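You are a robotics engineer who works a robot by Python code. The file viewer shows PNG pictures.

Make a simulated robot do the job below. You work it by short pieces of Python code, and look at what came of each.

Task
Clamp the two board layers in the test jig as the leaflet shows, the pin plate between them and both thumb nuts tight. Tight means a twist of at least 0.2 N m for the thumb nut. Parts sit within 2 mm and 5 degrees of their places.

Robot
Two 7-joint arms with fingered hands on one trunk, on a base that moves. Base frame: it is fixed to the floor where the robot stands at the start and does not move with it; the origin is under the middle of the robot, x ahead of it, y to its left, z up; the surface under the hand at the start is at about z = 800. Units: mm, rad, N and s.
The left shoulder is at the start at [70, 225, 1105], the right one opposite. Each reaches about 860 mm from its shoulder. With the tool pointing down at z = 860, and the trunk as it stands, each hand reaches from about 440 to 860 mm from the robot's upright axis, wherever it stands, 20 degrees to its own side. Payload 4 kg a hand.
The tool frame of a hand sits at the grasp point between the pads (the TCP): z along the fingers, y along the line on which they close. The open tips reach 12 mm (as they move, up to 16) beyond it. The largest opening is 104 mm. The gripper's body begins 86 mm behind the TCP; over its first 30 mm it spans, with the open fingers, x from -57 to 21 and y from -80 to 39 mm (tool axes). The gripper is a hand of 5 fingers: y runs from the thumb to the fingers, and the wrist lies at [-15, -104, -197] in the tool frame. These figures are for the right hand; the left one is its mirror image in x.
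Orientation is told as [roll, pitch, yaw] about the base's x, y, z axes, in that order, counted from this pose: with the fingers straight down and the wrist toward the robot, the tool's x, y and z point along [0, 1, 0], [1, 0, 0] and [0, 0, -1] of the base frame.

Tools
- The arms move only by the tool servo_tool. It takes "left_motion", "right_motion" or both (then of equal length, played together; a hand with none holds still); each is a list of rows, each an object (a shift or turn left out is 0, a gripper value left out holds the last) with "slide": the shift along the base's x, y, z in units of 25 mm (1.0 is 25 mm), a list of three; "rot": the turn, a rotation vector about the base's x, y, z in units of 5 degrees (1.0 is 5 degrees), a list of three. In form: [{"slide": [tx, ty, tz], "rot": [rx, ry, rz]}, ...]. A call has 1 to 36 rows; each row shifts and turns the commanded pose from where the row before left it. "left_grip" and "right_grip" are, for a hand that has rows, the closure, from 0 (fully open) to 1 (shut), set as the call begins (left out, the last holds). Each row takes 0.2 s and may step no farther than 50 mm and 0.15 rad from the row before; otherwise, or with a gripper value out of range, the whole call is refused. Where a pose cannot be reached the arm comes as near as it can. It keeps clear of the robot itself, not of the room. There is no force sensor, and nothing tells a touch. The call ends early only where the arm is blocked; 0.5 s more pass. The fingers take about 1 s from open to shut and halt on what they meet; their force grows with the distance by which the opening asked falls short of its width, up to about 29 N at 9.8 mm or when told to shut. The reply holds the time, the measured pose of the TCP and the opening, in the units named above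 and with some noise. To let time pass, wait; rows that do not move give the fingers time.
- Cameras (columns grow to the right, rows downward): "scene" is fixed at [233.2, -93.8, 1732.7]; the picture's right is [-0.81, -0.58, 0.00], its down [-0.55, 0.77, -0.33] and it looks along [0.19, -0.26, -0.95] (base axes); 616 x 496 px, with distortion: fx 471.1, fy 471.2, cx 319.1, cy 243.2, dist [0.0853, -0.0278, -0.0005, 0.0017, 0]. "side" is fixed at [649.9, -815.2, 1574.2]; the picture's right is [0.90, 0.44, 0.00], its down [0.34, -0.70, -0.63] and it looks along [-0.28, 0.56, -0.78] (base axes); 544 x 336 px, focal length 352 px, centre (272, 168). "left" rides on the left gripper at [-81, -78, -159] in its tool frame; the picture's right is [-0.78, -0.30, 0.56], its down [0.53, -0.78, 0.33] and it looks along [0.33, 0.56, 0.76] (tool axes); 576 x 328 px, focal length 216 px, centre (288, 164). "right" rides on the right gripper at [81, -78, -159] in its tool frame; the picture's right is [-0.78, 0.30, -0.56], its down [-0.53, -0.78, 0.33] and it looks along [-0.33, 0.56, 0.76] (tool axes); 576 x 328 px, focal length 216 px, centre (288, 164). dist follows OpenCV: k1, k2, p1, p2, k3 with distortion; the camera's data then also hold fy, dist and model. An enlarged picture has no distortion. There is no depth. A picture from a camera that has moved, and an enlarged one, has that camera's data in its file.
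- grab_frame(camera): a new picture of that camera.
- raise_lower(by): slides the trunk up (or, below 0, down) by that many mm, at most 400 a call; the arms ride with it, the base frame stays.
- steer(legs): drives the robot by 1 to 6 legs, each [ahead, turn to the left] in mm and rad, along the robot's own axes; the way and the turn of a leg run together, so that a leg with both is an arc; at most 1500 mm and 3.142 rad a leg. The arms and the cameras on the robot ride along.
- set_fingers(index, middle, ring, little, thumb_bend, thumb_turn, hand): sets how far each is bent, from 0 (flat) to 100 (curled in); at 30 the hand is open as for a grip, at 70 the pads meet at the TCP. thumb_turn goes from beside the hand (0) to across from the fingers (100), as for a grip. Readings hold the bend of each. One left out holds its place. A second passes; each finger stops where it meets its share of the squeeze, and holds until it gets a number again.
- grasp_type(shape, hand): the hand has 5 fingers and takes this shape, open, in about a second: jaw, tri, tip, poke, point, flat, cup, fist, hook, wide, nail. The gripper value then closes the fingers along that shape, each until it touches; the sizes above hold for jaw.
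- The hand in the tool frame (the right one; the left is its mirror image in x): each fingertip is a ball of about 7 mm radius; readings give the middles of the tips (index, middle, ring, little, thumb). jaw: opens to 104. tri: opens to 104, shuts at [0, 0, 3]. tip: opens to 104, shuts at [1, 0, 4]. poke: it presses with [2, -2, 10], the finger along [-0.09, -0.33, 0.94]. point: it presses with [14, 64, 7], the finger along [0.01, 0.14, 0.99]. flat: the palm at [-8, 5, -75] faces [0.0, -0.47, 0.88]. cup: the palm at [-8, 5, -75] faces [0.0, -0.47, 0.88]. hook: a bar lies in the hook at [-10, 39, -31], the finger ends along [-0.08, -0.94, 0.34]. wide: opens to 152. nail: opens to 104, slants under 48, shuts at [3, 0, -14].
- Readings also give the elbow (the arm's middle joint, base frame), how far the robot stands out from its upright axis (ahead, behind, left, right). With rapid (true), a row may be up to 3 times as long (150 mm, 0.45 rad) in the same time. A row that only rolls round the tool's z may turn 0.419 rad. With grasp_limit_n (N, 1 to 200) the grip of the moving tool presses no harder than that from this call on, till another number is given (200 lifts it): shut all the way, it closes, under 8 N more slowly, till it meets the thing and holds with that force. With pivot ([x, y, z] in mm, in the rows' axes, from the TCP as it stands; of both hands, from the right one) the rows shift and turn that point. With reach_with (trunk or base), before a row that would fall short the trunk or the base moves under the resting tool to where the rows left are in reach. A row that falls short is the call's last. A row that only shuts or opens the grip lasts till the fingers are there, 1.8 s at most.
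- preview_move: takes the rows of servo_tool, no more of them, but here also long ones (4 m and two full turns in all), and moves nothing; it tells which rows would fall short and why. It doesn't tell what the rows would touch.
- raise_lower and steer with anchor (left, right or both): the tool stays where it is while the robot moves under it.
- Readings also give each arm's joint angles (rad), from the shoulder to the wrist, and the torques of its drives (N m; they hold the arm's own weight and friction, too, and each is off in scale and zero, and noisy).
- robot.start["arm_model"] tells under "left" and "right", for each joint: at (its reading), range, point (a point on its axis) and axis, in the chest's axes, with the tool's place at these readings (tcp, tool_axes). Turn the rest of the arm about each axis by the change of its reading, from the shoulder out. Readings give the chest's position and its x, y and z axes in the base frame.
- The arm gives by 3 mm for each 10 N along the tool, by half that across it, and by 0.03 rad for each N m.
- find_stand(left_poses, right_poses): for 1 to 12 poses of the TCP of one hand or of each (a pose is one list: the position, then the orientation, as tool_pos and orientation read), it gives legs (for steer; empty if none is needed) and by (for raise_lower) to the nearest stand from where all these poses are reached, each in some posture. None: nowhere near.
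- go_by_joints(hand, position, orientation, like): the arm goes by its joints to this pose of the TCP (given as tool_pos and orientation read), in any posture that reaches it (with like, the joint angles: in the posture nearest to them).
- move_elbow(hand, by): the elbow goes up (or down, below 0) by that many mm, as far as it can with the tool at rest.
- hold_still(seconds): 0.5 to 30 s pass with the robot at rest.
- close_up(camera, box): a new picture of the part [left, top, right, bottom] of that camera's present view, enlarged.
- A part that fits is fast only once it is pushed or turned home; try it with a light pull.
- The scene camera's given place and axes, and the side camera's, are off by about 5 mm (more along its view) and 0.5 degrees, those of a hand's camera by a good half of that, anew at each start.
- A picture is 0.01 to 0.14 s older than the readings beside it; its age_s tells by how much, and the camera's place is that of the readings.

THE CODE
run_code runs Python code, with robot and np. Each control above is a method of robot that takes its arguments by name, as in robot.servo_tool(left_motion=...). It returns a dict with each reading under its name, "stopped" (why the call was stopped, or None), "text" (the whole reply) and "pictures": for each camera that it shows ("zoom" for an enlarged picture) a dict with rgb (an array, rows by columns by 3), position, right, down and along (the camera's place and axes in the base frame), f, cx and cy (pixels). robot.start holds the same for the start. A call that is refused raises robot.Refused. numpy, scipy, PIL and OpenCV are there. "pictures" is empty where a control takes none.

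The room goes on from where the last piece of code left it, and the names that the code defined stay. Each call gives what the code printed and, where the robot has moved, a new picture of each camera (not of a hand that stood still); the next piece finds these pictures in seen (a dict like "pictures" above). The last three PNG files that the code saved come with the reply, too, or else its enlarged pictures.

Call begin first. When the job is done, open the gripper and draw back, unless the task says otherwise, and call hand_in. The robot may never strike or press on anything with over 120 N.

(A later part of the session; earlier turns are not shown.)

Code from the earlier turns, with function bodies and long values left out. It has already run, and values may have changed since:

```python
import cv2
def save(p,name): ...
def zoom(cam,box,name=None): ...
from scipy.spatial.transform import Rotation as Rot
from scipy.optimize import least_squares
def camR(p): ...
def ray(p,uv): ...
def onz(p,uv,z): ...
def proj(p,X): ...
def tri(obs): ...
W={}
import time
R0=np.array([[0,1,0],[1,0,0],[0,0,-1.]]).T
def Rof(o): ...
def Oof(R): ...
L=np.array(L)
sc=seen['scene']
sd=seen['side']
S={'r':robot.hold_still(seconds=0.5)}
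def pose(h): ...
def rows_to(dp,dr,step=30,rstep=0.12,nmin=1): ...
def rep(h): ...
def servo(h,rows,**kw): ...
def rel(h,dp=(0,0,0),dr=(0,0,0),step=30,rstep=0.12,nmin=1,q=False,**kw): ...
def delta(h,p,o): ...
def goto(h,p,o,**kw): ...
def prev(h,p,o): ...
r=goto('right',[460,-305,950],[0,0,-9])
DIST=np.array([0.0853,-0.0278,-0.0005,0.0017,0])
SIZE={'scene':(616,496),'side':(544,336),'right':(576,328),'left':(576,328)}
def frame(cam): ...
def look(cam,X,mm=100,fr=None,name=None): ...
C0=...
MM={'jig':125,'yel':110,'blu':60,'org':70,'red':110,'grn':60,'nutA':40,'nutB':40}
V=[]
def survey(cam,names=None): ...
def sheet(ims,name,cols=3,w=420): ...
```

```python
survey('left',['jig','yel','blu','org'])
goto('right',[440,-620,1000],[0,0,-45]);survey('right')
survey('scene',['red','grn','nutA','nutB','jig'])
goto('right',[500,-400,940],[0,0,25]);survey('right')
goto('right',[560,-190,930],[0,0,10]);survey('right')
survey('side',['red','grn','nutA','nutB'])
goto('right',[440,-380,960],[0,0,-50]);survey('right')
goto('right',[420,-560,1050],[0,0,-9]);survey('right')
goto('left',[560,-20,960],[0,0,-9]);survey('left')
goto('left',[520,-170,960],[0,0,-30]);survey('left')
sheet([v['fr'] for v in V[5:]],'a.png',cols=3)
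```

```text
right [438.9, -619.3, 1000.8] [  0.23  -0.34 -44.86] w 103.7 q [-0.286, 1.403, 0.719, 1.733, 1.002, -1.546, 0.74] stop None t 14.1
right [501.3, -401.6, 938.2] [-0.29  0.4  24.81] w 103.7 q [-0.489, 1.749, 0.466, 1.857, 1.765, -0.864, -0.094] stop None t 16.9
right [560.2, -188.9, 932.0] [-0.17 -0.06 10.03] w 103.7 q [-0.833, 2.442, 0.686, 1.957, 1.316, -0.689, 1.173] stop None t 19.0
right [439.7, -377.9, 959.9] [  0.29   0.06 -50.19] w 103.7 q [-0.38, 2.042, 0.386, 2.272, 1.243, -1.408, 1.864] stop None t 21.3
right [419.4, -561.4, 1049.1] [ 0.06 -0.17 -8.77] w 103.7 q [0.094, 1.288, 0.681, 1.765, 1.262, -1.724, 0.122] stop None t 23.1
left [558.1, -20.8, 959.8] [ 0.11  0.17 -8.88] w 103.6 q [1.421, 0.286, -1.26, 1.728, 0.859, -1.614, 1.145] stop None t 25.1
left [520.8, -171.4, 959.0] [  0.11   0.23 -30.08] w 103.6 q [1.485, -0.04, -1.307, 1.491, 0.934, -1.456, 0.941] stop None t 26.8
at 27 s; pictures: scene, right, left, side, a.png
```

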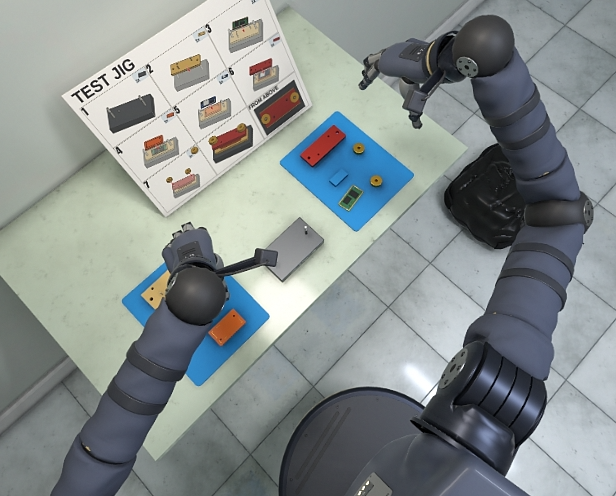

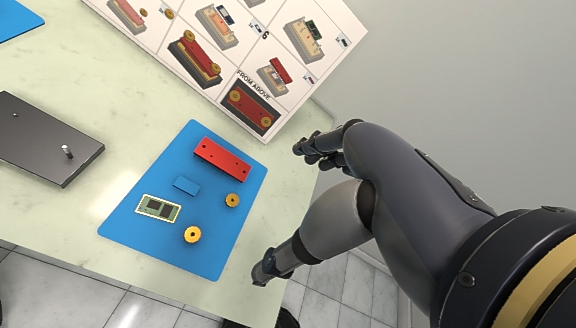

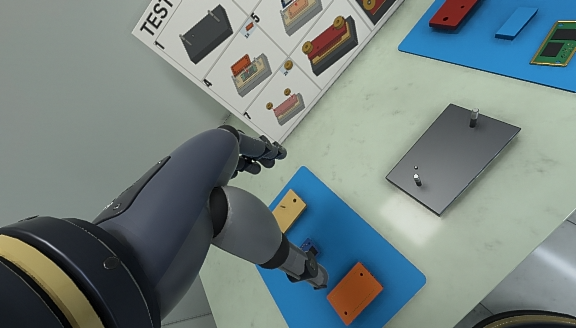

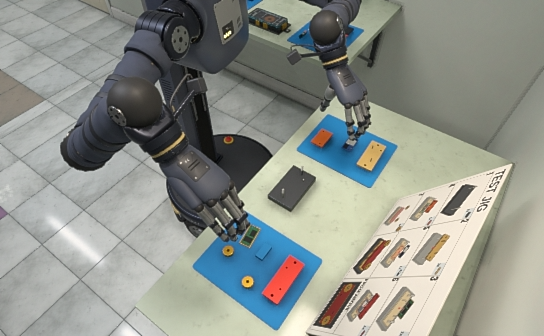

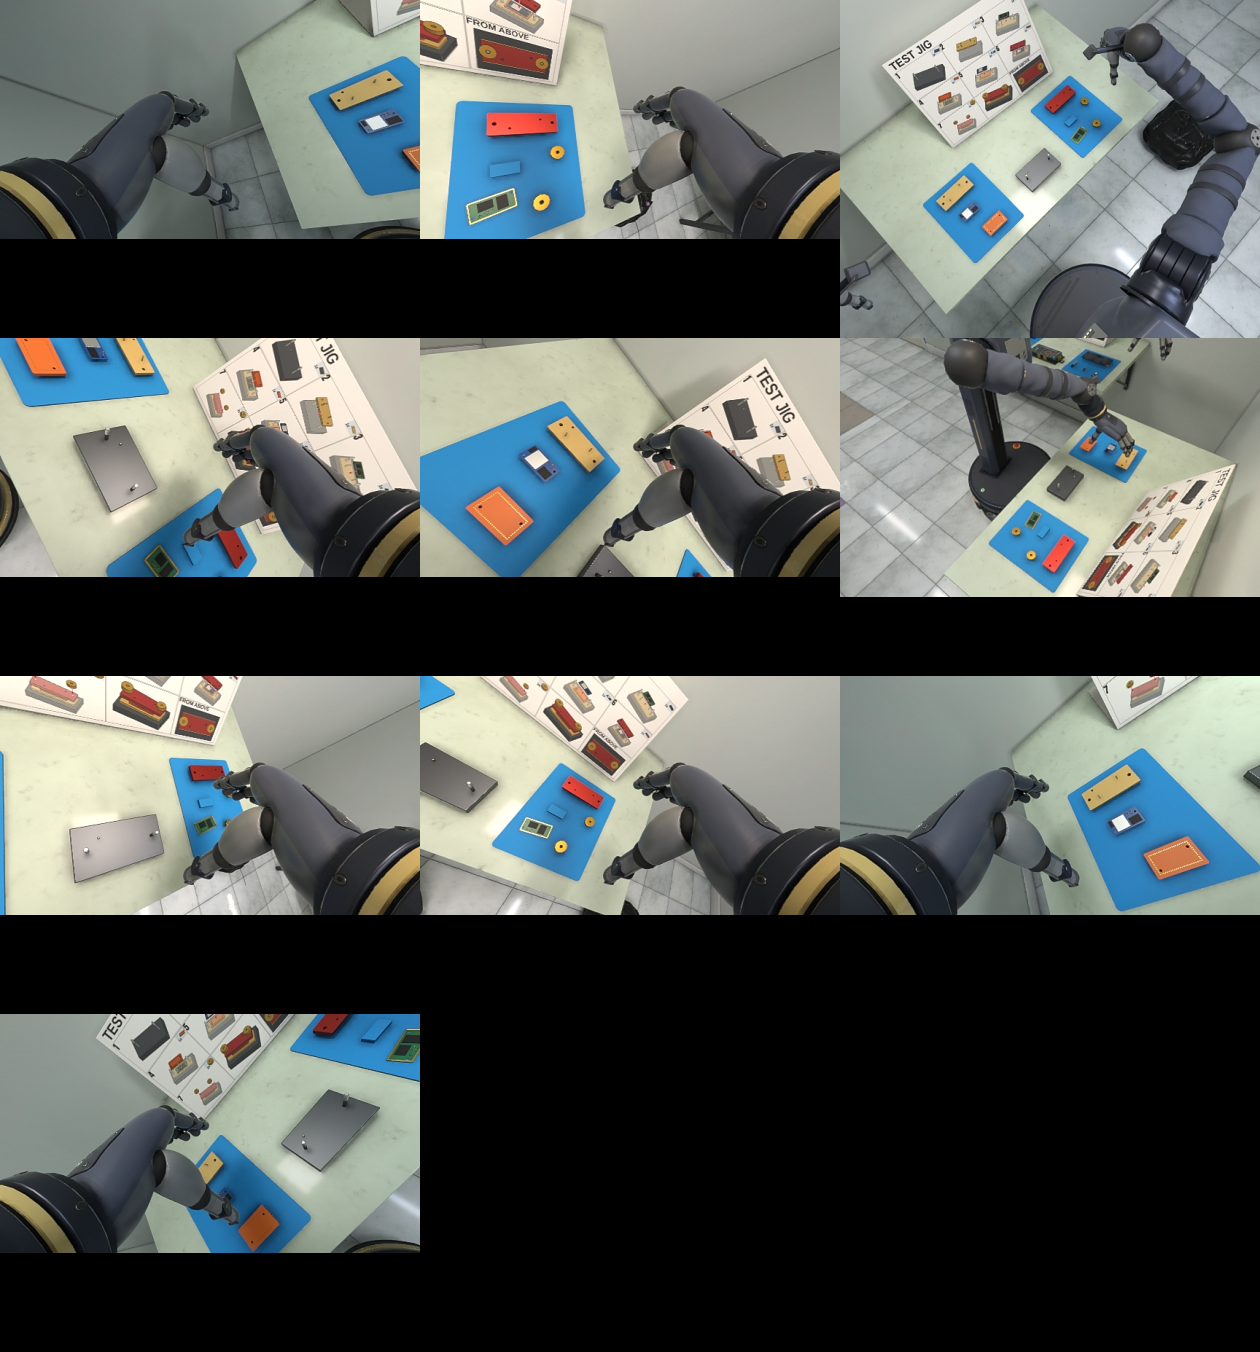

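```python
from scipy import ndimage as ndi
def rect(p,X,half=10,res=0.08,ex=(0,-1,0),ey=(-1,0,0),hy=None):
    hy=hy or half
    a=np.arange(-half,half+1e-6,res);b=np.arange(-hy,hy+1e-6,res)
    A,B=np.meshgrid(a,b)
    G=np.asarray(X,float)+A[...,None]*np.array(ex,float)+B[...,None]*np.array(ey,float)
    uv=proj(p,G).astype(np.float32)
    return cv2.remap(p['rgb'],uv[...,0]-OFF,uv[...,1]-OFF,cv2.INTER_CUBIC,borderMode=cv2.BORDER_REPLICATE),G,uv
OFF=0.5
def findcircle(p,X,r0,half=9,res=0.08,ex=(0,-1,0),ey=(-1,0,0)):
    im,G,uv=rect(p,X,half+r0,res,ex,ey)
    f=ndi.gaussian_filter(im.astype(np.float32),(2,2,0))
    gx=ndi.sobel(f,1)/8;gy=ndi.sobel(f,0)/8
    n=im.shape[0];th=np.linspace(0,2*np.pi,48,endpoint=False)
    best=(-1,)
    m=int(r0*1.15/res)+2
    for rr in r0*np.array([.88,.94,1,1.06,1.12]):
        acc=np.zeros((n-2*m,n-2*m),np.float32)
        for t in th[::2]:
            dx=int(round(rr/res*np.cos(t)));dy=int(round(rr/res*np.sin(t)))
            g=gx[m+dy:n-m+dy,m+dx:n-m+dx]*np.cos(t)+gy[m+dy:n-m+dy,m+dx:n-m+dx]*np.sin(t)
            acc+=np.sqrt(np.sqrt((g*g).sum(-1)))
        i=np.unravel_index(acc.argmax(),acc.shape)
        if acc[i]>best[0]: best=(acc[i],i[1]+m,i[0]+m,rr/res)
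    sc_,cx,cy,rr=best
    for it,wd in enumerate([0.5,0.35]):
        s=np.arange(-wd,wd+1e-6,res/2)/res
        xs=cx+(rr+s[None])*np.cos(th)[:,None];ys=cy+(rr+s[None])*np.sin(th)[:,None]
        g=np.stack([ndi.map_coordinates(gx[...,c],[ys,xs],order=1)*np.cos(th)[:,None]+ndi.map_coordinates(gy[...,c],[ys,xs],order=1)*np.sin(th)[:,None] for c in range(3)],-1)
        g=np.linalg.norm(g,axis=-1);k=g.argmax(1)
        px=xs[np.arange(48),k];py=ys[np.arange(48),k]
        o=least_squares(lambda q:np.hypot(px-q[0],py-q[1])-q[2],[cx,cy,rr],loss='cauchy',f_scale=0.08/res)
        cx,cy,rr=o.x
    err=np.median(np.abs(o.fun))*res
    Xc=G[0,0]+cx*res*np.array(ex)+cy*res*np.array(ey)
    vis=im.copy();cv2.circle(vis,(int(cx*16),int(cy*16)),int(rr*16),(0,255,0),1,cv2.LINE_AA,4)
    u=proj(p,Xc);H_,W_=p['rgb'].shape[:2]
    ok=10<u[0]<W_-10 and 10<u[1]<H_-10
    return dict(X=Xc,uv=u,r=rr*res,err=err,score=sc_/24,vis=vis,ok=ok)
FE={'studL':('jig',2.2),'studR':('jig',2.2),'yHL':('yel',3.2),'yHR':('yel',3.2),'yK':('yel',2.4),'bL':('blu',1.8),'bR':('blu',1.8),'oL':('org',1.9),'oR':('org',1.9),'rHL':('red',3.1),'rHR':('red',3.1),'rPL':('red',1.9),'rPR':('red',1.9),'nutA':('nutA',3.1),'nutB':('nutB',3.1),'gL':('grn',1.8),'gR':('grn',1.8)}
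t0=time.time();D=[]
for i,v in enumerate(V):
    for k,(part,r0) in FE.items():
        if part in v['z']:
            d=findcircle(v['z'][part],W[k],r0,half=9,res=0.1)
            d.update(i=i,k=k)
            if d['ok']: D.append(d)
print(len(D),time.time()-t0)
def lab(d,j):
    im=cv2.resize(d['vis'],(100,100),interpolation=cv2.INTER_AREA);cv2.putText(im,f"{j} {d['k']} v{d['i']}",(1,10),0,0.36,(255,255,255),1);return im
sheet([lab(d,j) for j,d in enumerate(D)],'a.png',cols=13,w=100)
```

```text
138 39.38919425010681
at 27 s; pictures: a.png
```

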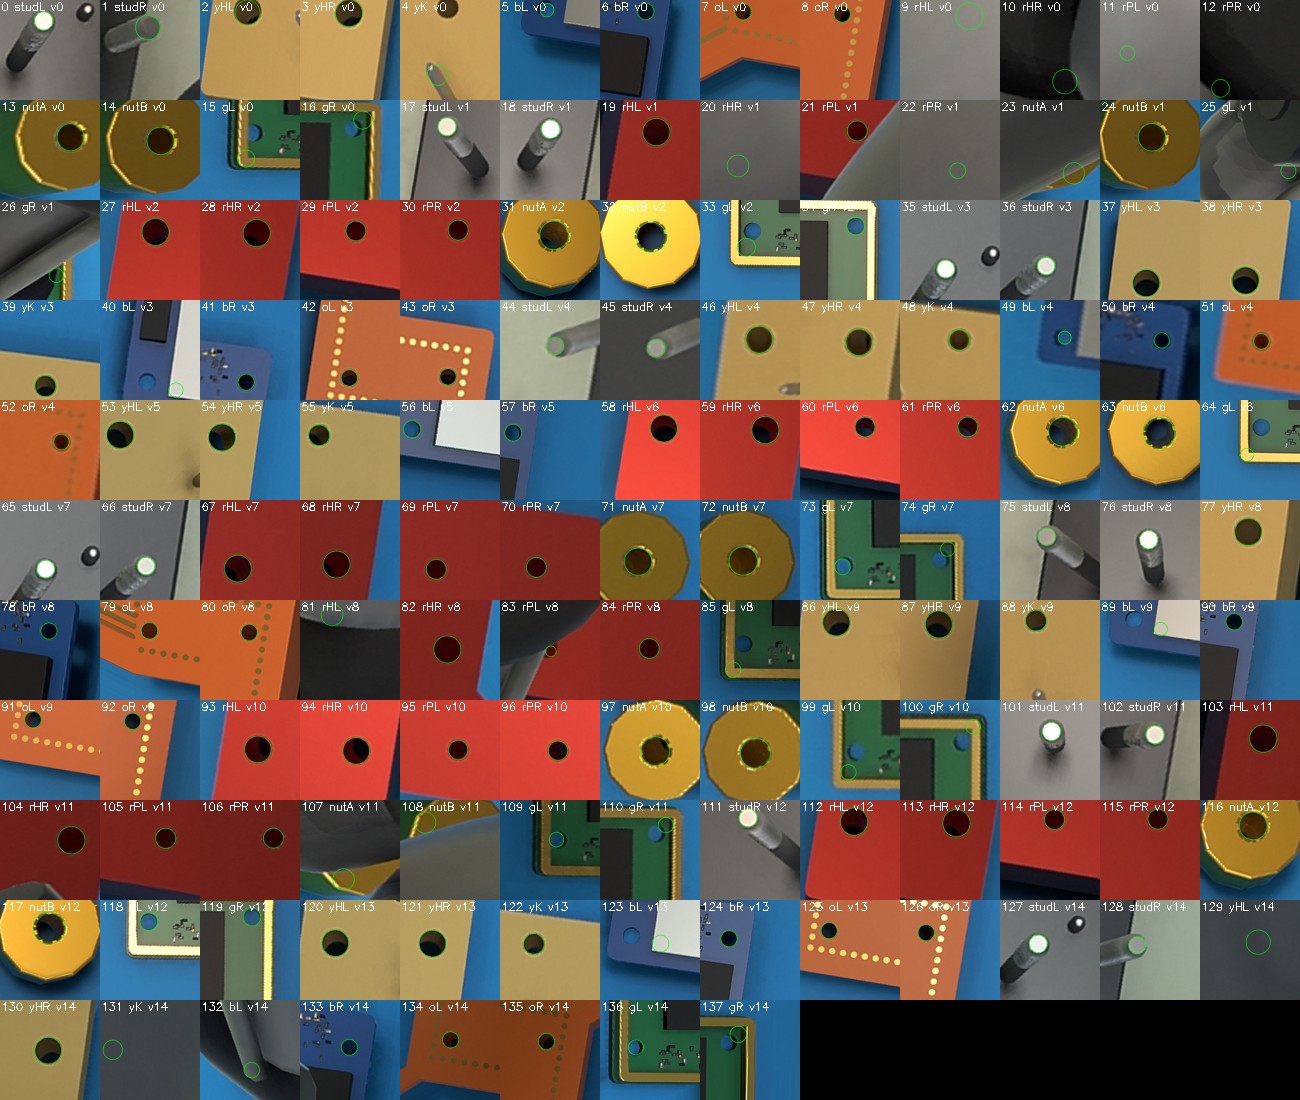

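```python
bad=[1,2,3,4,9,10,11,12,15,16,20,22,23,25,26,33,40,64,74,81,83,85,89,99,100,107,108,110,119,123,129,131,132,137]
DG=[d for j,d in enumerate(D) if j not in bad]
def corr(p,c):
    R=camR(p);R2=Rot.from_rotvec(c[3:6]).as_matrix()@R
    q=dict(p);q['position']=np.array(p['position'])+c[:3]@R;q['right'],q['down'],q['along']=R2
    return q
cams=['right','left','scene','side'];keys=list(FE)
hv=[i for i,v in enumerate(V) if v['cam'] in('right','left')]
def unpack(x):
    cc={c:x[6*i:6*i+6] for i,c in enumerate(cams)}
    vv={i:x[24+6*j:30+6*j] for j,i in enumerate(hv)}
    pp={k:x[24+6*len(hv)+3*j:27+6*len(hv)+3*j] for j,k in enumerate(keys)}
    return cc,vv,pp
def vcam(i,part,cc,vv):
    p=corr(V[i]['z'][part],cc[V[i]['cam']])
    if i in vv: p=corr(p,vv[i])
    return p
def res(x,show=False):
    cc,vv,pp=unpack(x);out=[]
    for d in DG:
        p=vcam(d['i'],FE[d['k']][0],cc,vv)
        e=(proj(p,pp[d['k']])-d['uv'])*np.linalg.norm(pp[d['k']]-p['position'])/p['f']
        out.append(e/0.1)
        if show and np.linalg.norm(e)>0.2: print(d['i'],d['k'],e)
    n=2*len(out)
    for c in cams: out.append(cc[c]/np.array([3,3,3,.006,.006,.006] if c in('right','left') else [5,5,8,.009,.009,.009]))
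    for i in hv: out.append(vv[i]/np.array([.9,.9,.9,.003,.003,.003]))
    o=np.concatenate(out)
    o[:n]=np.sign(o[:n])*np.sqrt(2*4*(np.sqrt(1+o[:n]**2/4)-1))
    return o
x0=np.concatenate([np.zeros(24+6*len(hv))]+[W[k] for k in keys])
o=least_squares(res,x0,x_scale='jac');res(o.x,True)
CC,VV,PP=unpack(o.x)
print('rms',np.sqrt(np.mean(o.fun[:2*len(DG)]**2))*0.1)
for c in cams: print(c,CC[c][:3],np.degrees(CC[c][3:]))
for i in hv: print(i,VV[i][:3],np.degrees(VV[i][3:]))
for k in keys: print(k,PP[k],np.median([d['r'] for d in DG if d['k']==k]).round(2))
for a,b in [('studL','studR'),('yHL','yHR'),('rHL','rHR'),('bL','bR'),('oL','oR'),('rPL','rPR'),('gL','gR')]:
    d=PP[b]-PP[a];print(a,np.linalg.norm(d).round(2),np.degrees(np.arctan2(d[0],-d[1])).round(2),(PP[a]+PP[b])/2)
```

```text
7 gL [-0.032 -0.241]
rms 0.03686656259495389
right [-0.55   1.032  2.405] [0.325 0.323 0.336]
left [-0.304 -3.136 -0.289] [ 0.316 -0.088 -0.088]
scene [ -0.575  -0.506 -10.525] [-0.119  0.229 -0.668]
side [ 0.147  1.539 -0.459] [ 0.051 -0.161 -0.139]
0 [0.557 1.854 0.671] [-0.157  0.342  0.162]
1 [-0.769  0.014 -0.215] [ 0.056 -0.095 -0.036]
2 [-0.052  0.042  0.023] [ 0.013 -0.045 -0.031]
5 [ 0.295 -0.008 -0.216] [ 0.015 -0.056  0.064]
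6 [0.089 0.209 0.124] [0.028 0.026 0.012]
8 [ 0.408 -1.921 -0.133] [ 0.055 -0.138  0.072]
9 [-0.339 -0.075  0.257] [ 0.106  0.004 -0.083]
11 [-0.477 -0.66  -0.189] [-0.092 -0.023 -0.08 ]
12 [ 0.535  0.628 -0.321] [0.072 0.009 0.07 ]
13 [ 0.16  -0.073 -0.249] [-0.017 -0.009 -0.015]
14 [-0.483 -0.202  0.437] [ 0.08   0.042 -0.071]
studL [ 470.209 -261.385  858.011] 1.98
studR [ 455.506 -349.82   858.   ] 2.01
yHL [626.793 -62.329 818.523] 3.32
yHR [ 614.604 -151.175  818.678] 3.32
yK [639.562 -79.163 818.484] 2.4
bL [546.115 -62.47  813.593] 1.48
bR [ 554.74  -112.072  814.066] 1.75
oL [464.471 -79.085 818.007] 1.8
oR [ 472.348 -128.837  817.98 ] 1.78
rHL [ 554.17  -497.669  821.097] 3.29
rHR [ 539.474 -586.145  821.186] 3.31
rPL [ 541.896 -516.863  821.097] 2.18
rPR [ 549.785 -566.651  821.137] 2.19
nutA [ 478.375 -582.113  819.562] 3.44
nutB [ 402.998 -537.061  819.396] 3.63
gL [ 420.794 -452.5    805.862] 1.65
gR [ 407.971 -526.368 1059.102] 1.89
studL 89.65 -9.44 [ 462.858 -305.603  858.005]
yHL 89.68 -7.81 [ 620.699 -106.752  818.6  ]
rHL 89.69 -9.43 [ 546.822 -541.907  821.142]
bL 50.35 9.86 [550.427 -87.271 813.829]
oL 50.37 9.0 [ 468.409 -103.961  817.993]
rPL 50.41 9.0 [ 545.84  -541.757  821.117]
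gL 264.11 -9.85 [ 414.382 -489.434  932.482]
at 27 s; pictures: none, as the robot has not moved
```

```python
goto('left',[560,20,1000],[0,0,-9])
n0=len(V)
goto('right',[440,-400,900],[0,-35,-9]);survey('right',['jig'])
goto('right',[440,-620,880],[0,-35,-9]);survey('right',['red','grn','nutA','nutB'])
goto('right',[460,-600,900],[-30,0,-9]);survey('right',['red','grn','nutA','nutB'])
goto('right',[460,-560,930],[25,0,-9]);survey('right',['jig','red','grn','nutA','nutB'])
goto('right',[460,-400,950],[0,0,-9])
sheet([v['fr'] for v in V[n0:]],'a.png',cols=2,w=576)
sheet(list(V[n0+1]['z'].values())+list(V[n0]['z'].values())+list(V[n0+2]['z'].values())[:1],'b.png',cols=2,w=576)
ims=[]
for sh in ['tri','tip','nail']:
    S['r']=robot.grasp_type(shape=sh,hand='right');print(sh,S['r']['right_width'],S['r']['right_fingertips'],S['r']['right_bend'])
    for g in [0.5,0.75]:
        r=rel('right',right_grip=g,q=True,nmin=3);print('  ',g,r['right_width'],r['right_fingertips'],r['right_bend'])
    ims.append(frame('right'));ims.append(look('side',[460,-400,970],130))
sheet(ims,'c.png',cols=2,w=576)
```

```text
left [559.2, 22.5, 1000.7] [-0.17 -0.57 -9.17] w 103.6 q [1.484, 0.4, -1.197, 1.789, 0.958, -1.639, 1.082] stop None t 28.7
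right [441.1, -400.5, 901.8] [ -0.11 -34.95  -9.22] w 103.7 q [-0.278, 0.368, 0.592, 2.45, 0.539, -1.052, 0.072] stop None t 30.8
right [440.8, -619.0, 876.3] [ -0.06 -34.89  -8.42] w 103.7 q [-0.361, 0.693, 0.892, 1.777, 1.278, -0.798, -0.482] stop None t 33.0
right [458.8, -601.7, 903.1] [-30.19  -0.17  -9.11] w 103.7 q [-0.19, 1.251, 0.372, 1.897, 0.668, -1.333, 0.176] stop None t 35.0
right [460.0, -559.2, 927.2] [25.21  0.23 -8.77] w 103.7 q [0.019, 1.096, 0.59, 1.499, 1.457, -1.463, 0.033] stop None t 37.2
right [460.7, -399.5, 951.7] [-0.46 -0.29 -9.28] w 103.7 q [0.232, 1.368, 0.045, 2.169, 1.115, -1.435, 0.726] stop None t 38.9
tri 102.1 [[8.2, 58.4, 3.5], [-9.2, 59.0, 3.8], [-25.9, -7.0, -49.1], [-37.6, -9.1, -55.6], [-0.3, -59.7, 1.8]] [31.0, 30.0, 91.0, 92.0, 30.0, 97.0]
   0.5 51.8 [[8.7, 32.6, 4.0], [-9.4, 33.0, 3.5], [-25.1, -6.7, -55.3], [-37.2, -7.7, -61.1], [-0.4, -33.4, 3.1]] [50.0, 50.0, 95.0, 96.0, 50.0, 100.0]
   0.75 25.7 [[9.4, 20.5, 4.2], [-9.1, 19.9, 3.7], [-25.1, -6.7, -55.3], [-35.9, -8.3, -61.7], [0.1, -21.4, 2.7]] [60.0, 61.0, 95.0, 96.0, 60.0, 100.0]
tip 102.7 [[1.5, 56.7, 2.9], [-8.6, -3.9, -44.2], [-25.1, -6.7, -55.3], [-35.9, -8.3, -61.7], [0.2, -58.8, 2.4]] [31.0, 91.0, 95.0, 96.0, 30.0, 98.0]
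   0.5 50.3 [[-0.2, 32.9, 4.1], [-9.2, -3.4, -47.3], [-25.1, -6.7, -55.3], [-36.9, -8.1, -62.3], [0.3, -34.1, 3.1]] [50.0, 93.0, 95.0, 96.0, 50.0, 100.0]
   0.75 23.9 [[-0.3, 19.5, 4.0], [-9.2, -3.4, -47.3], [-25.1, -6.7, -55.3], [-36.4, -7.8, -61.8], [-0.1, -19.7, 2.7]] [60.0, 93.0, 95.0, 96.0, 61.0, 100.0]
nail 90.5 [[-0.5, 58.6, 2.3], [-9.2, -3.4, -47.3], [-25.1, -6.7, -55.3], [-36.4, -7.8, -61.8], [0.1, -57.7, 1.8]] [32.0, 93.0, 95.0, 96.0, 35.0, 98.0]
   0.5 51.7 [[1.4, 31.0, -11.2], [-9.6, -4.1, -48.2], [-25.7, -7.9, -56.5], [-35.5, -8.5, -63.4], [0.1, -31.1, -11.5]] [59.0, 94.0, 96.0, 97.0, 38.0, 100.0]
   0.75 25.5 [[1.9, 19.8, -14.2], [-8.8, -4.2, -47.3], [-25.2, -6.9, -54.9], [-35.9, -8.3, -62.3], [2.9, -20.8, -15.3]] [71.0, 93.0, 95.0, 96.0, 50.0, 100.0]
at 52 s; pictures: scene, right, left, side, a.png, b.png, c.png
```

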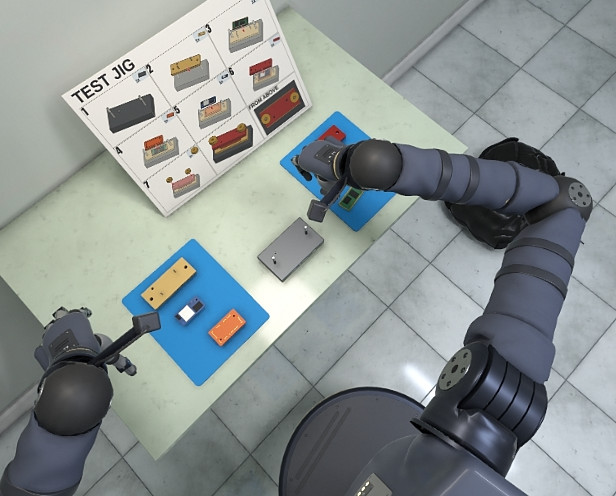

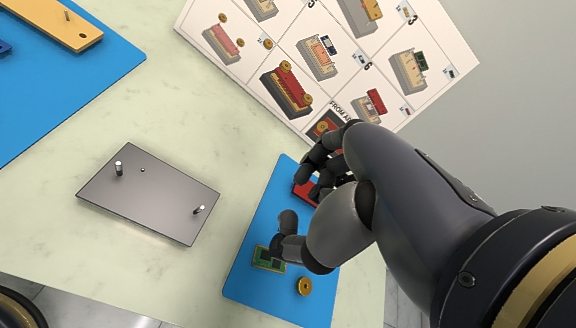

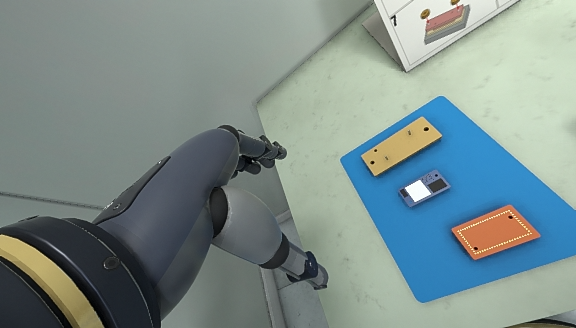

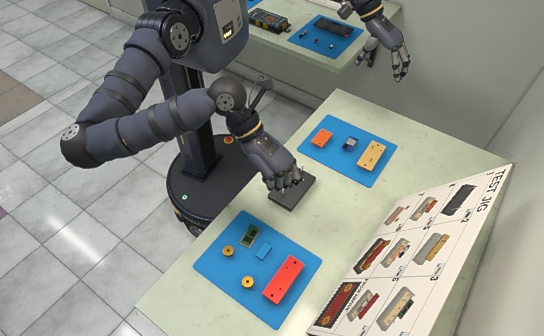

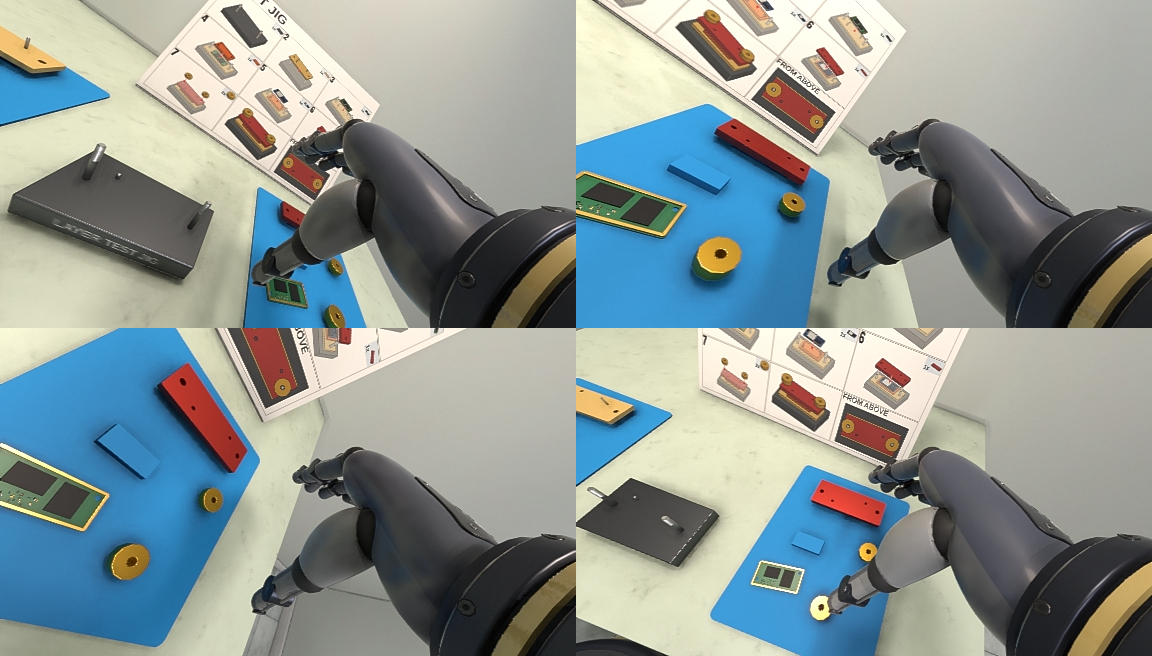

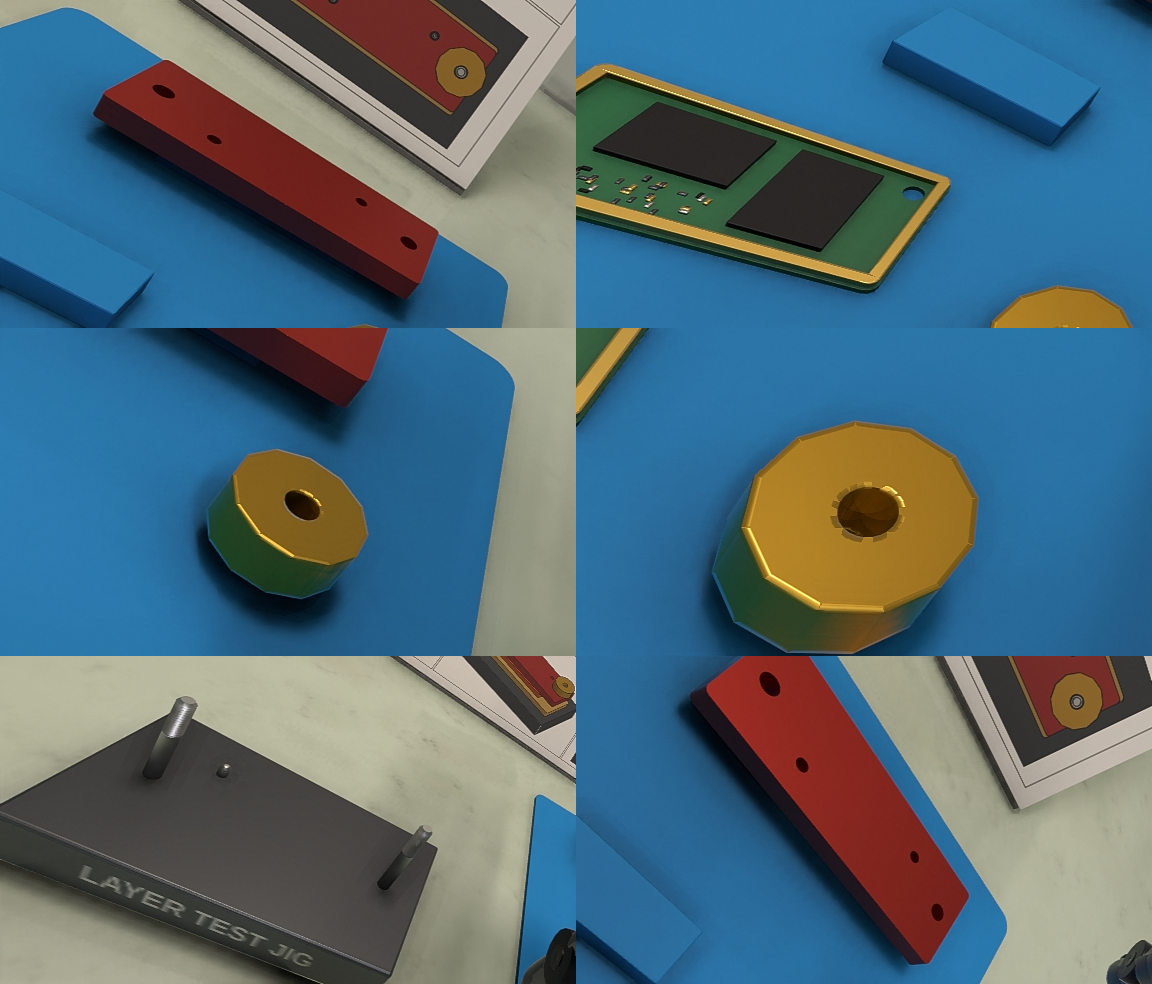

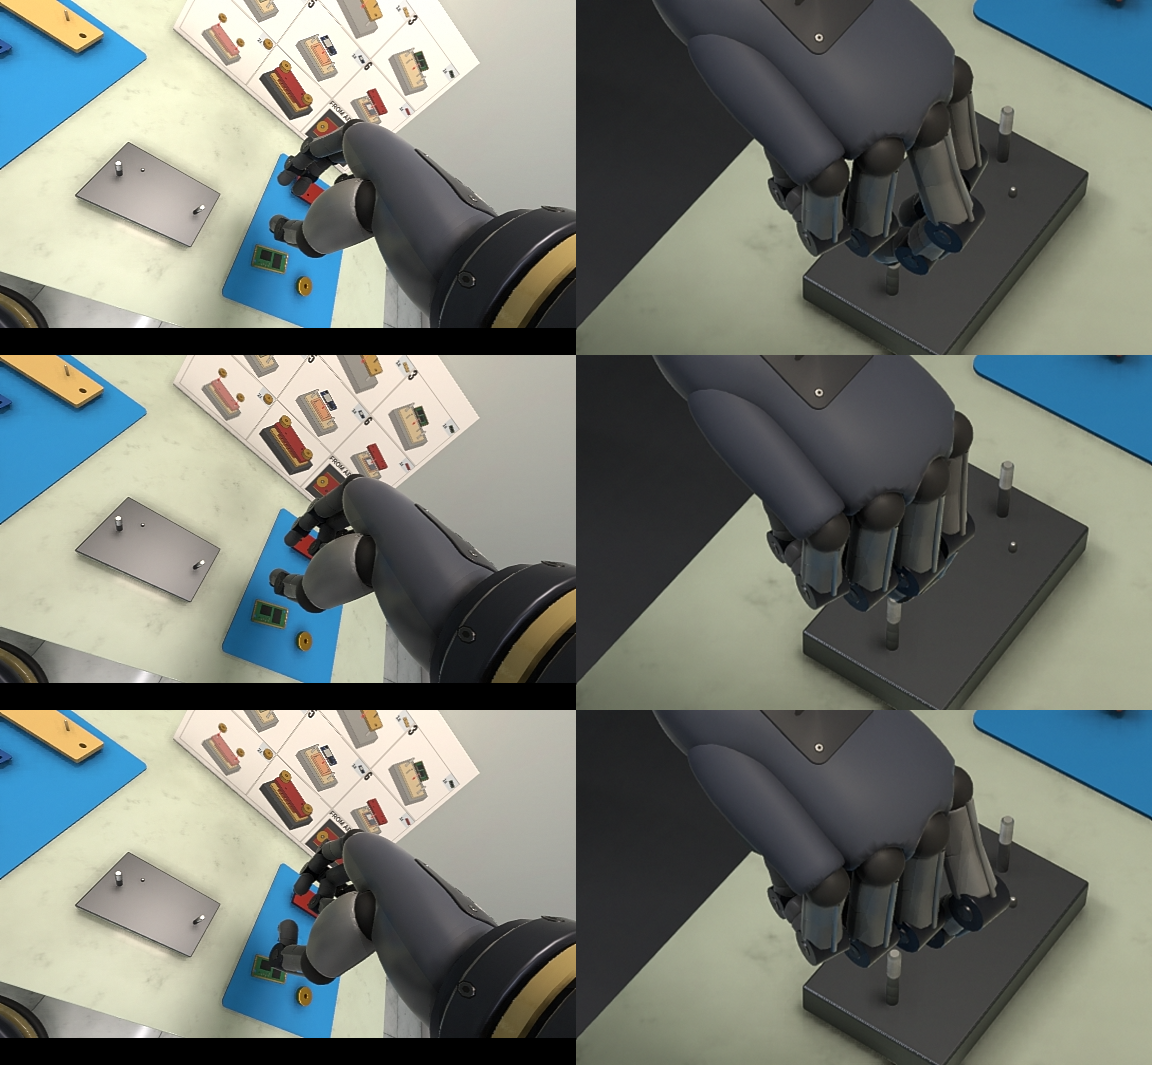

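```python
def cal(p,cam=None):
    q=corr(p,CC[cam or p['cam']]);return q
PP['gR']=np.array([435.,-500.9,805.9])
ND=[]
for i,v in enumerate(V):
    for k,(part,r0) in FE.items():
        if part in v['z'] and (i>=n0 or k in('gL','gR')):
            p=cal(v['z'][part]);
            if i in VV: p=corr(p,VV[i])
            d=findcircle(p,PP[k],1.7 if k[0]=='g' else r0,half=4 if i>=n0 and k[0]!='g' else 2.2,res=0.08);d.update(i=i,k=k)
            if d['ok']: ND.append(d)
sheet([lab(d,j) for j,d in enumerate(ND)],'a.png',cols=13,w=100)
```

```text
at 52 s; pictures: a.png
```

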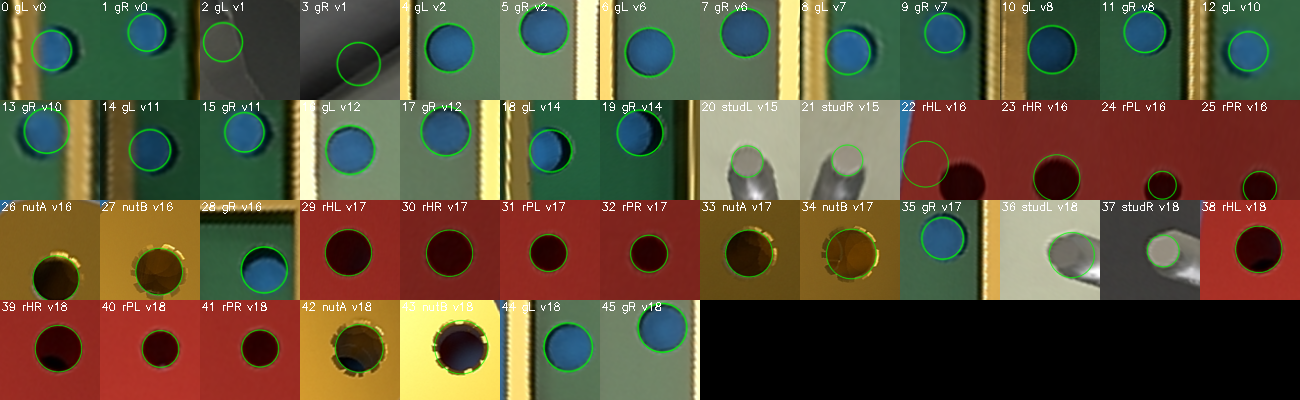

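```python
DG=[d for d in DG if d['k'] not in('gL','gR')]+[ND[j] for j in [4,5,6,7,16,17,18,19,20,21,28,29,30,31,32,33,34,37,38,39,40,41,42,43,44,45]]
for k in ['rHL','rHR','rPL','rPR','nutA','nutB']:
    d=findcircle(cal(V[16]['z'][FE[k][0]]),PP[k]+[-3,0,0],FE[k][1]*1.08,half=5,res=0.08);d.update(i=16,k=k);DG.append(d);print(k,d['r'],d['err'],d['X']-PP[k])
hv=[i for i,v in enumerate(V) if v['cam'] in('right','left')]
def res2(x):
    cc,vv,pp=unpack(x)
    e=[(np.linalg.norm(pp[a]-pp[b])-L_)/0.03 for a,b,L_ in [('studL','studR',90),('yHL','yHR',90),('rHL','rHR',90)]]
    return np.concatenate([res(x),e])
x0=np.concatenate([CC[c] for c in cams]+[VV.get(i,np.zeros(6)) for i in hv]+[PP[k] for k in keys])
o=least_squares(res2,x0,x_scale='jac');res(o.x,True)
CC,VV,PP=unpack(o.x)
print('rms',np.sqrt(np.mean(o.fun[:2*len(DG)]**2))*0.1)
for c in cams: print(c,CC[c][:3],np.degrees(CC[c][3:]))
for i in hv: print(i,VV[i][:3]@camR(V[i]['fr']),np.degrees(VV[i][3:]))
for k in keys: print(k,PP[k],np.median([d['r'] for d in DG if d['k']==k]).round(2))
for a,b in [('studL','studR'),('yHL','yHR'),('rHL','rHR'),('bL','bR'),('oL','oR'),('rPL','rPR'),('gL','gR')]:
    d=PP[b]-PP[a];print(a,np.linalg.norm(d).round(2),np.degrees(np.arctan2(d[0],-d[1])).round(2),(PP[a]+PP[b])/2)
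def axes(yawdeg):
    a=np.radians(yawdeg);return np.array([np.sin(a),-np.cos(a),0]),np.array([np.cos(a),np.sin(a),0])
PART={}
for nm,a,b,off in [('jig','studL','studR',0),('yel','yHL','yHR',0),('red','rHL','rHR',0),('blu','bL','bR',18.435),('org','oL','oR',18.435),('grn','gL','gR',18.435)]:
    d=PP[b]-PP[a];PART[nm]=((PP[a]+PP[b])/2,np.degrees(np.arctan2(d[0],-d[1]))-off)
def top(p,c,yaw,hx,hy,res=0.1,grid=10):
    u,w=axes(yaw);im,G,uv=rect(p,c,hx,res,u,-w,hy)
    for a in np.arange(-200,201,grid/2):
        x=int(round((a+hx)/res));y=int(round((a+hy)/res));L_=12 if a%grid==0 else 6
        cv2.line(im,(x,0),(x,L_),(255,255,0),1);cv2.line(im,(0,y),(L_,y),(255,255,0),1)
    return im
a=top(vcam(9,'yel',CC,VV),*PART['yel'],62,28)
b=top(vcam(2,'red',CC,VV),*PART['red'],62,25)
save(np.vstack([a,b]),'a.png')
save(np.vstack([np.hstack([top(vcam(2,'grn',CC,VV),*PART['grn'],35,20),top(vcam(9,'blu',CC,VV),*PART['blu'],35,20)]),np.hstack([top(vcam(9,'org',CC,VV),*PART['org'],35,20),top(vcam(2,'nutB',CC,VV),PP['nutB'],-9,35,20)])]),'b.png')
```

```text
rHL 3.246013811945721 0.025563071872291517 [-5.063 -1.745  0.   ]
rHR 3.2609614322033464 0.03245223811916787 [-4.552 -0.944  0.   ]
rPL 2.1447278075199017 0.02137326895088208 [-4.767 -1.507  0.   ]
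rPR 2.1439036763961368 0.02355641555581812 [-4.724 -1.082  0.   ]
nutA 3.278497650100112 0.017743013234383796 [-4.1   -0.831  0.   ]
nutB 3.323864822591204 0.019613420960810687 [-3.068 -1.29   0.   ]
rms 0.034654045177386045
right [-1.606  1.231  3.391] [0.363 0.311 0.304]
left [-0.505 -1.736  0.801] [ 0.238 -0.092 -0.052]
scene [ -0.808  -0.283 -11.764] [-0.078  0.217 -0.69 ]
side [-0.187  2.591 -1.554] [ 0.054 -0.186 -0.159]
0 [-1.092 -1.326 -0.684] [-0.141  0.384  0.188]
1 [-0.316  0.492 -0.211] [ 0.056 -0.052 -0.015]
2 [-0.029 -0.853  0.205] [0.056 0.018 0.026]
5 [-0.073 -0.052  0.11 ] [ 0.024 -0.01   0.048]
6 [-0.382 -0.387 -0.023] [ 0.026 -0.024  0.034]
8 [1.119 1.036 0.955] [ 0.033 -0.118  0.079]
9 [ 0.236  0.62  -0.391] [ 0.064  0.022 -0.088]
11 [0.638 0.388 0.301] [-0.084 -0.    -0.06 ]
12 [-0.893 -0.889  0.559] [ 0.076 -0.012  0.093]
13 [ 0.011 -0.293 -0.127] [-0.01  -0.006 -0.03 ]
14 [0.324 0.178 0.04 ] [ 0.045 -0.006 -0.031]
15 [ 0.05  -0.152 -0.411] [ 0.037 -0.002  0.025]
16 [0.648 0.471 0.228] [-0.113  0.042 -0.104]
17 [ 0.227  0.305 -0.891] [ 0.011 -0.084 -0.042]
18 [-0.492  0.486  0.239] [ 0.069 -0.096 -0.059]
studL [ 470.398 -260.958  855.801] 1.97
studR [ 455.587 -349.728  855.866] 1.99
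yHL [627.593 -61.27  816.172] 3.32
yHR [ 615.331 -150.427  816.319] 3.32
yK [640.4   -78.173 816.139] 2.4
bL [546.628 -61.381 811.198] 1.48
bR [ 555.269 -111.157  811.667] 1.75
oL [464.697 -78.018 815.661] 1.8
oR [ 472.582 -127.941  815.617] 1.78
rHL [ 554.481 -498.041  818.738] 3.3
rHR [ 539.681 -586.816  818.833] 3.31
rPL [ 542.154 -517.285  818.758] 2.18
rPR [ 550.036 -567.257  818.788] 2.19
nutA [ 478.402 -582.75   817.085] 3.4
nutB [ 402.807 -537.501  817.133] 3.58
gL [ 420.653 -452.735  804.309] 1.9
gR [ 436.33  -500.806  804.115] 1.92
studL 90.0 -9.47 [ 462.993 -305.343  855.834]
yHL 90.0 -7.83 [ 621.462 -105.849  816.245]
rHL 90.0 -9.46 [ 547.081 -542.429  818.785]
bL 50.52 9.85 [550.948 -86.269 811.432]
oL 50.54 8.98 [ 468.64  -102.98   815.639]
rPL 50.59 8.96 [ 546.095 -542.271  818.773]
gL 50.56 18.06 [ 428.491 -476.771  804.212]
at 52 s; pictures: a.png, b.png
```

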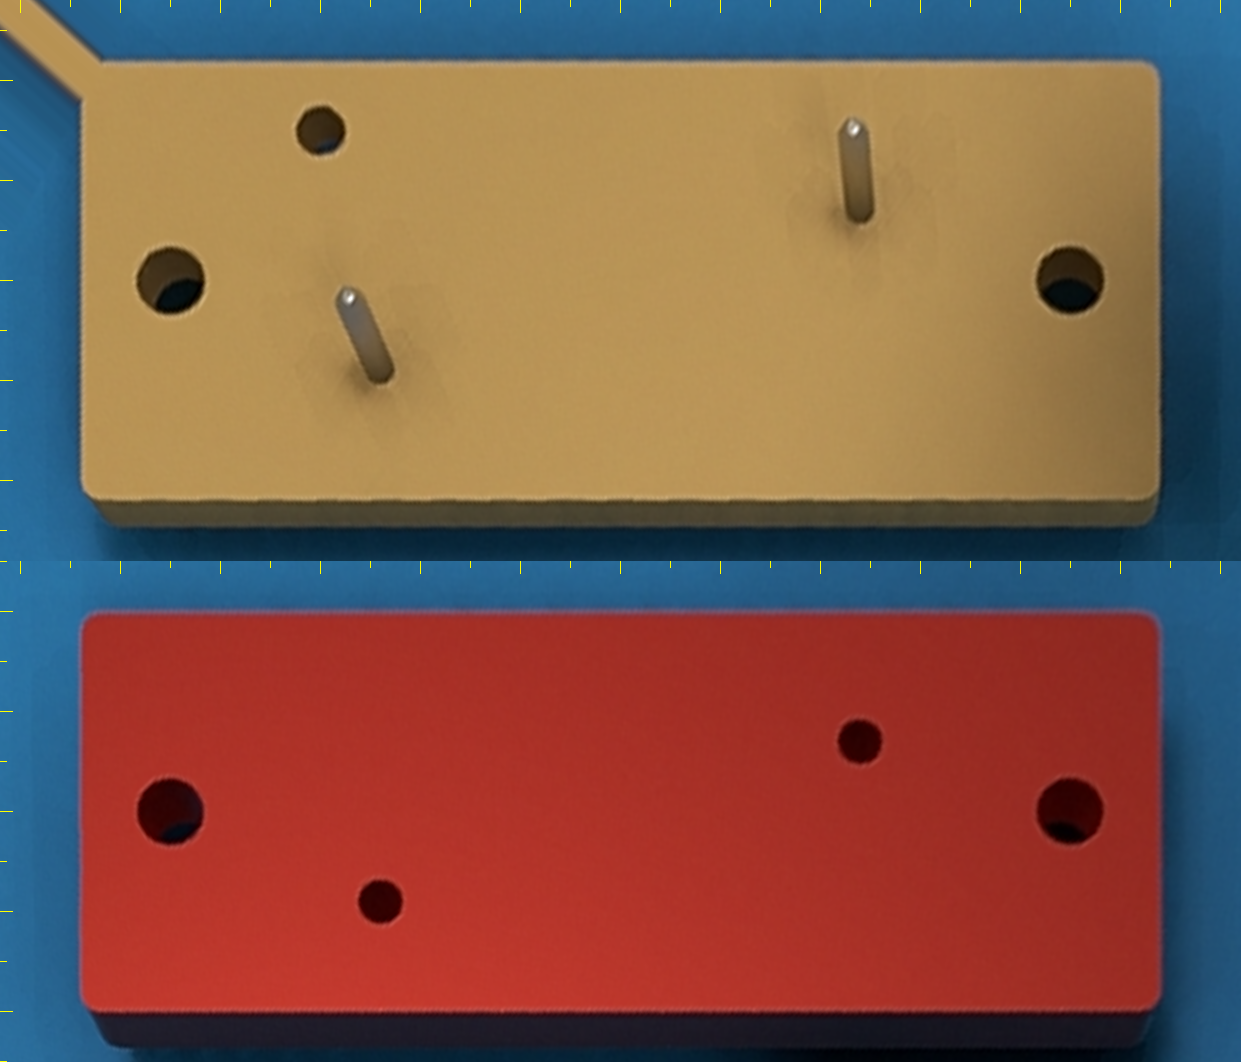

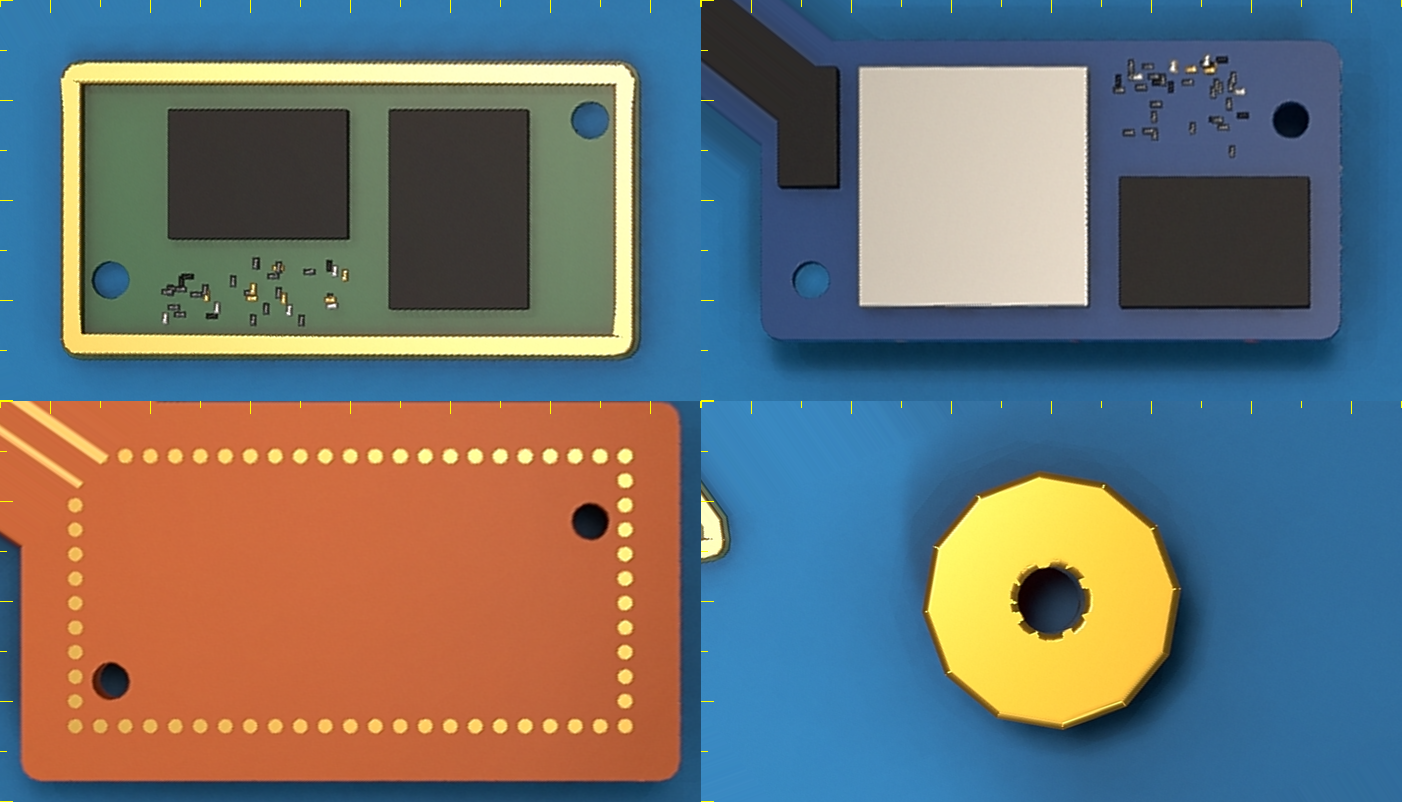

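```python
for nm,dw in [('blu',1),('org',1),('grn',-1)]:
    c,y=PART[nm];u,w=axes(y);PART[nm]=(c+dw*w,y)
def vert(p,c,yaw,hx,hy,res=0.05):
    u,w=axes(yaw);im,G,uv=rect(p,c,hx,res,u,(0,0,-1),hy)
    for a in range(int(c[2]-hy),int(c[2]+hy)+1):
        y=int(round((c[2]+hy-a)/res));cv2.line(im,(0,y),(16 if a%5==0 else 7,y),(255,255,0),1)
        if a%5==0: cv2.putText(im,str(a),(18,y+4),0,0.4,(255,255,0),1)
    for a in range(-int(hx),int(hx)+1):
        x=int(round((a+hx)/res));cv2.line(im,(x,0),(x,12 if a%5==0 else 5),(255,255,0),1)
    return im
def loc(nm,a,b,z=None):
    c,y=PART[nm];u,w=axes(y);X=c+a*u+b*w
    if z is not None: X[2]=z
    return X
yj=PART['jig'][1]
ims=[vert(vcam(15,'jig',CC,VV),loc('jig',-45,0,838),yj,10,24,0.08),
 vert(vcam(15,'jig',CC,VV),loc('jig',-30,15,838),yj,10,24,0.08),
 vert(vcam(15,'jig',CC,VV),loc('jig',45,0,838),yj,10,24,0.08),
 vert(vcam(0,'yel',CC,VV),loc('yel',24,7,820),PART['yel'][1],10,24,0.08),
 vert(vcam(0,'yel',CC,VV),loc('yel',-24,-9,820),PART['yel'][1],10,24,0.08)]
save(np.hstack(ims),'a.png')
ims=[vert(vcam(9,'yel',CC,VV),loc('yel',50,-22,812),PART['yel'][1],10,12),
vert(vcam(16,'red',CC,VV),loc('red',50,-20,812),PART['red'][1],10,12),
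vert(vcam(16,'grn',CC,VV),loc('grn',24,-15,805),PART['grn'][1],10,12)]
ims2=[vert(vcam(16,'nutB',CC,VV),PP['nutB']+[-12.7,0,-5],0,10,12),
vert(vcam(0,'org',CC,VV),loc('org',33,0,812),PART['org'][1]+90,10,12),
vert(vcam(0,'blu',CC,VV),loc('blu',29,0,812),PART['blu'][1]+90,10,12)]
save(np.vstack([np.hstack(ims),np.hstack(ims2)]),'b.png')
sheet([V[0]['z']['blu'],V[9]['z']['blu'],V[0]['z']['org'],V[14]['z']['org']],'c.png',cols=2,w=576)
```

```text
at 52 s; pictures: a.png, b.png, c.png
```

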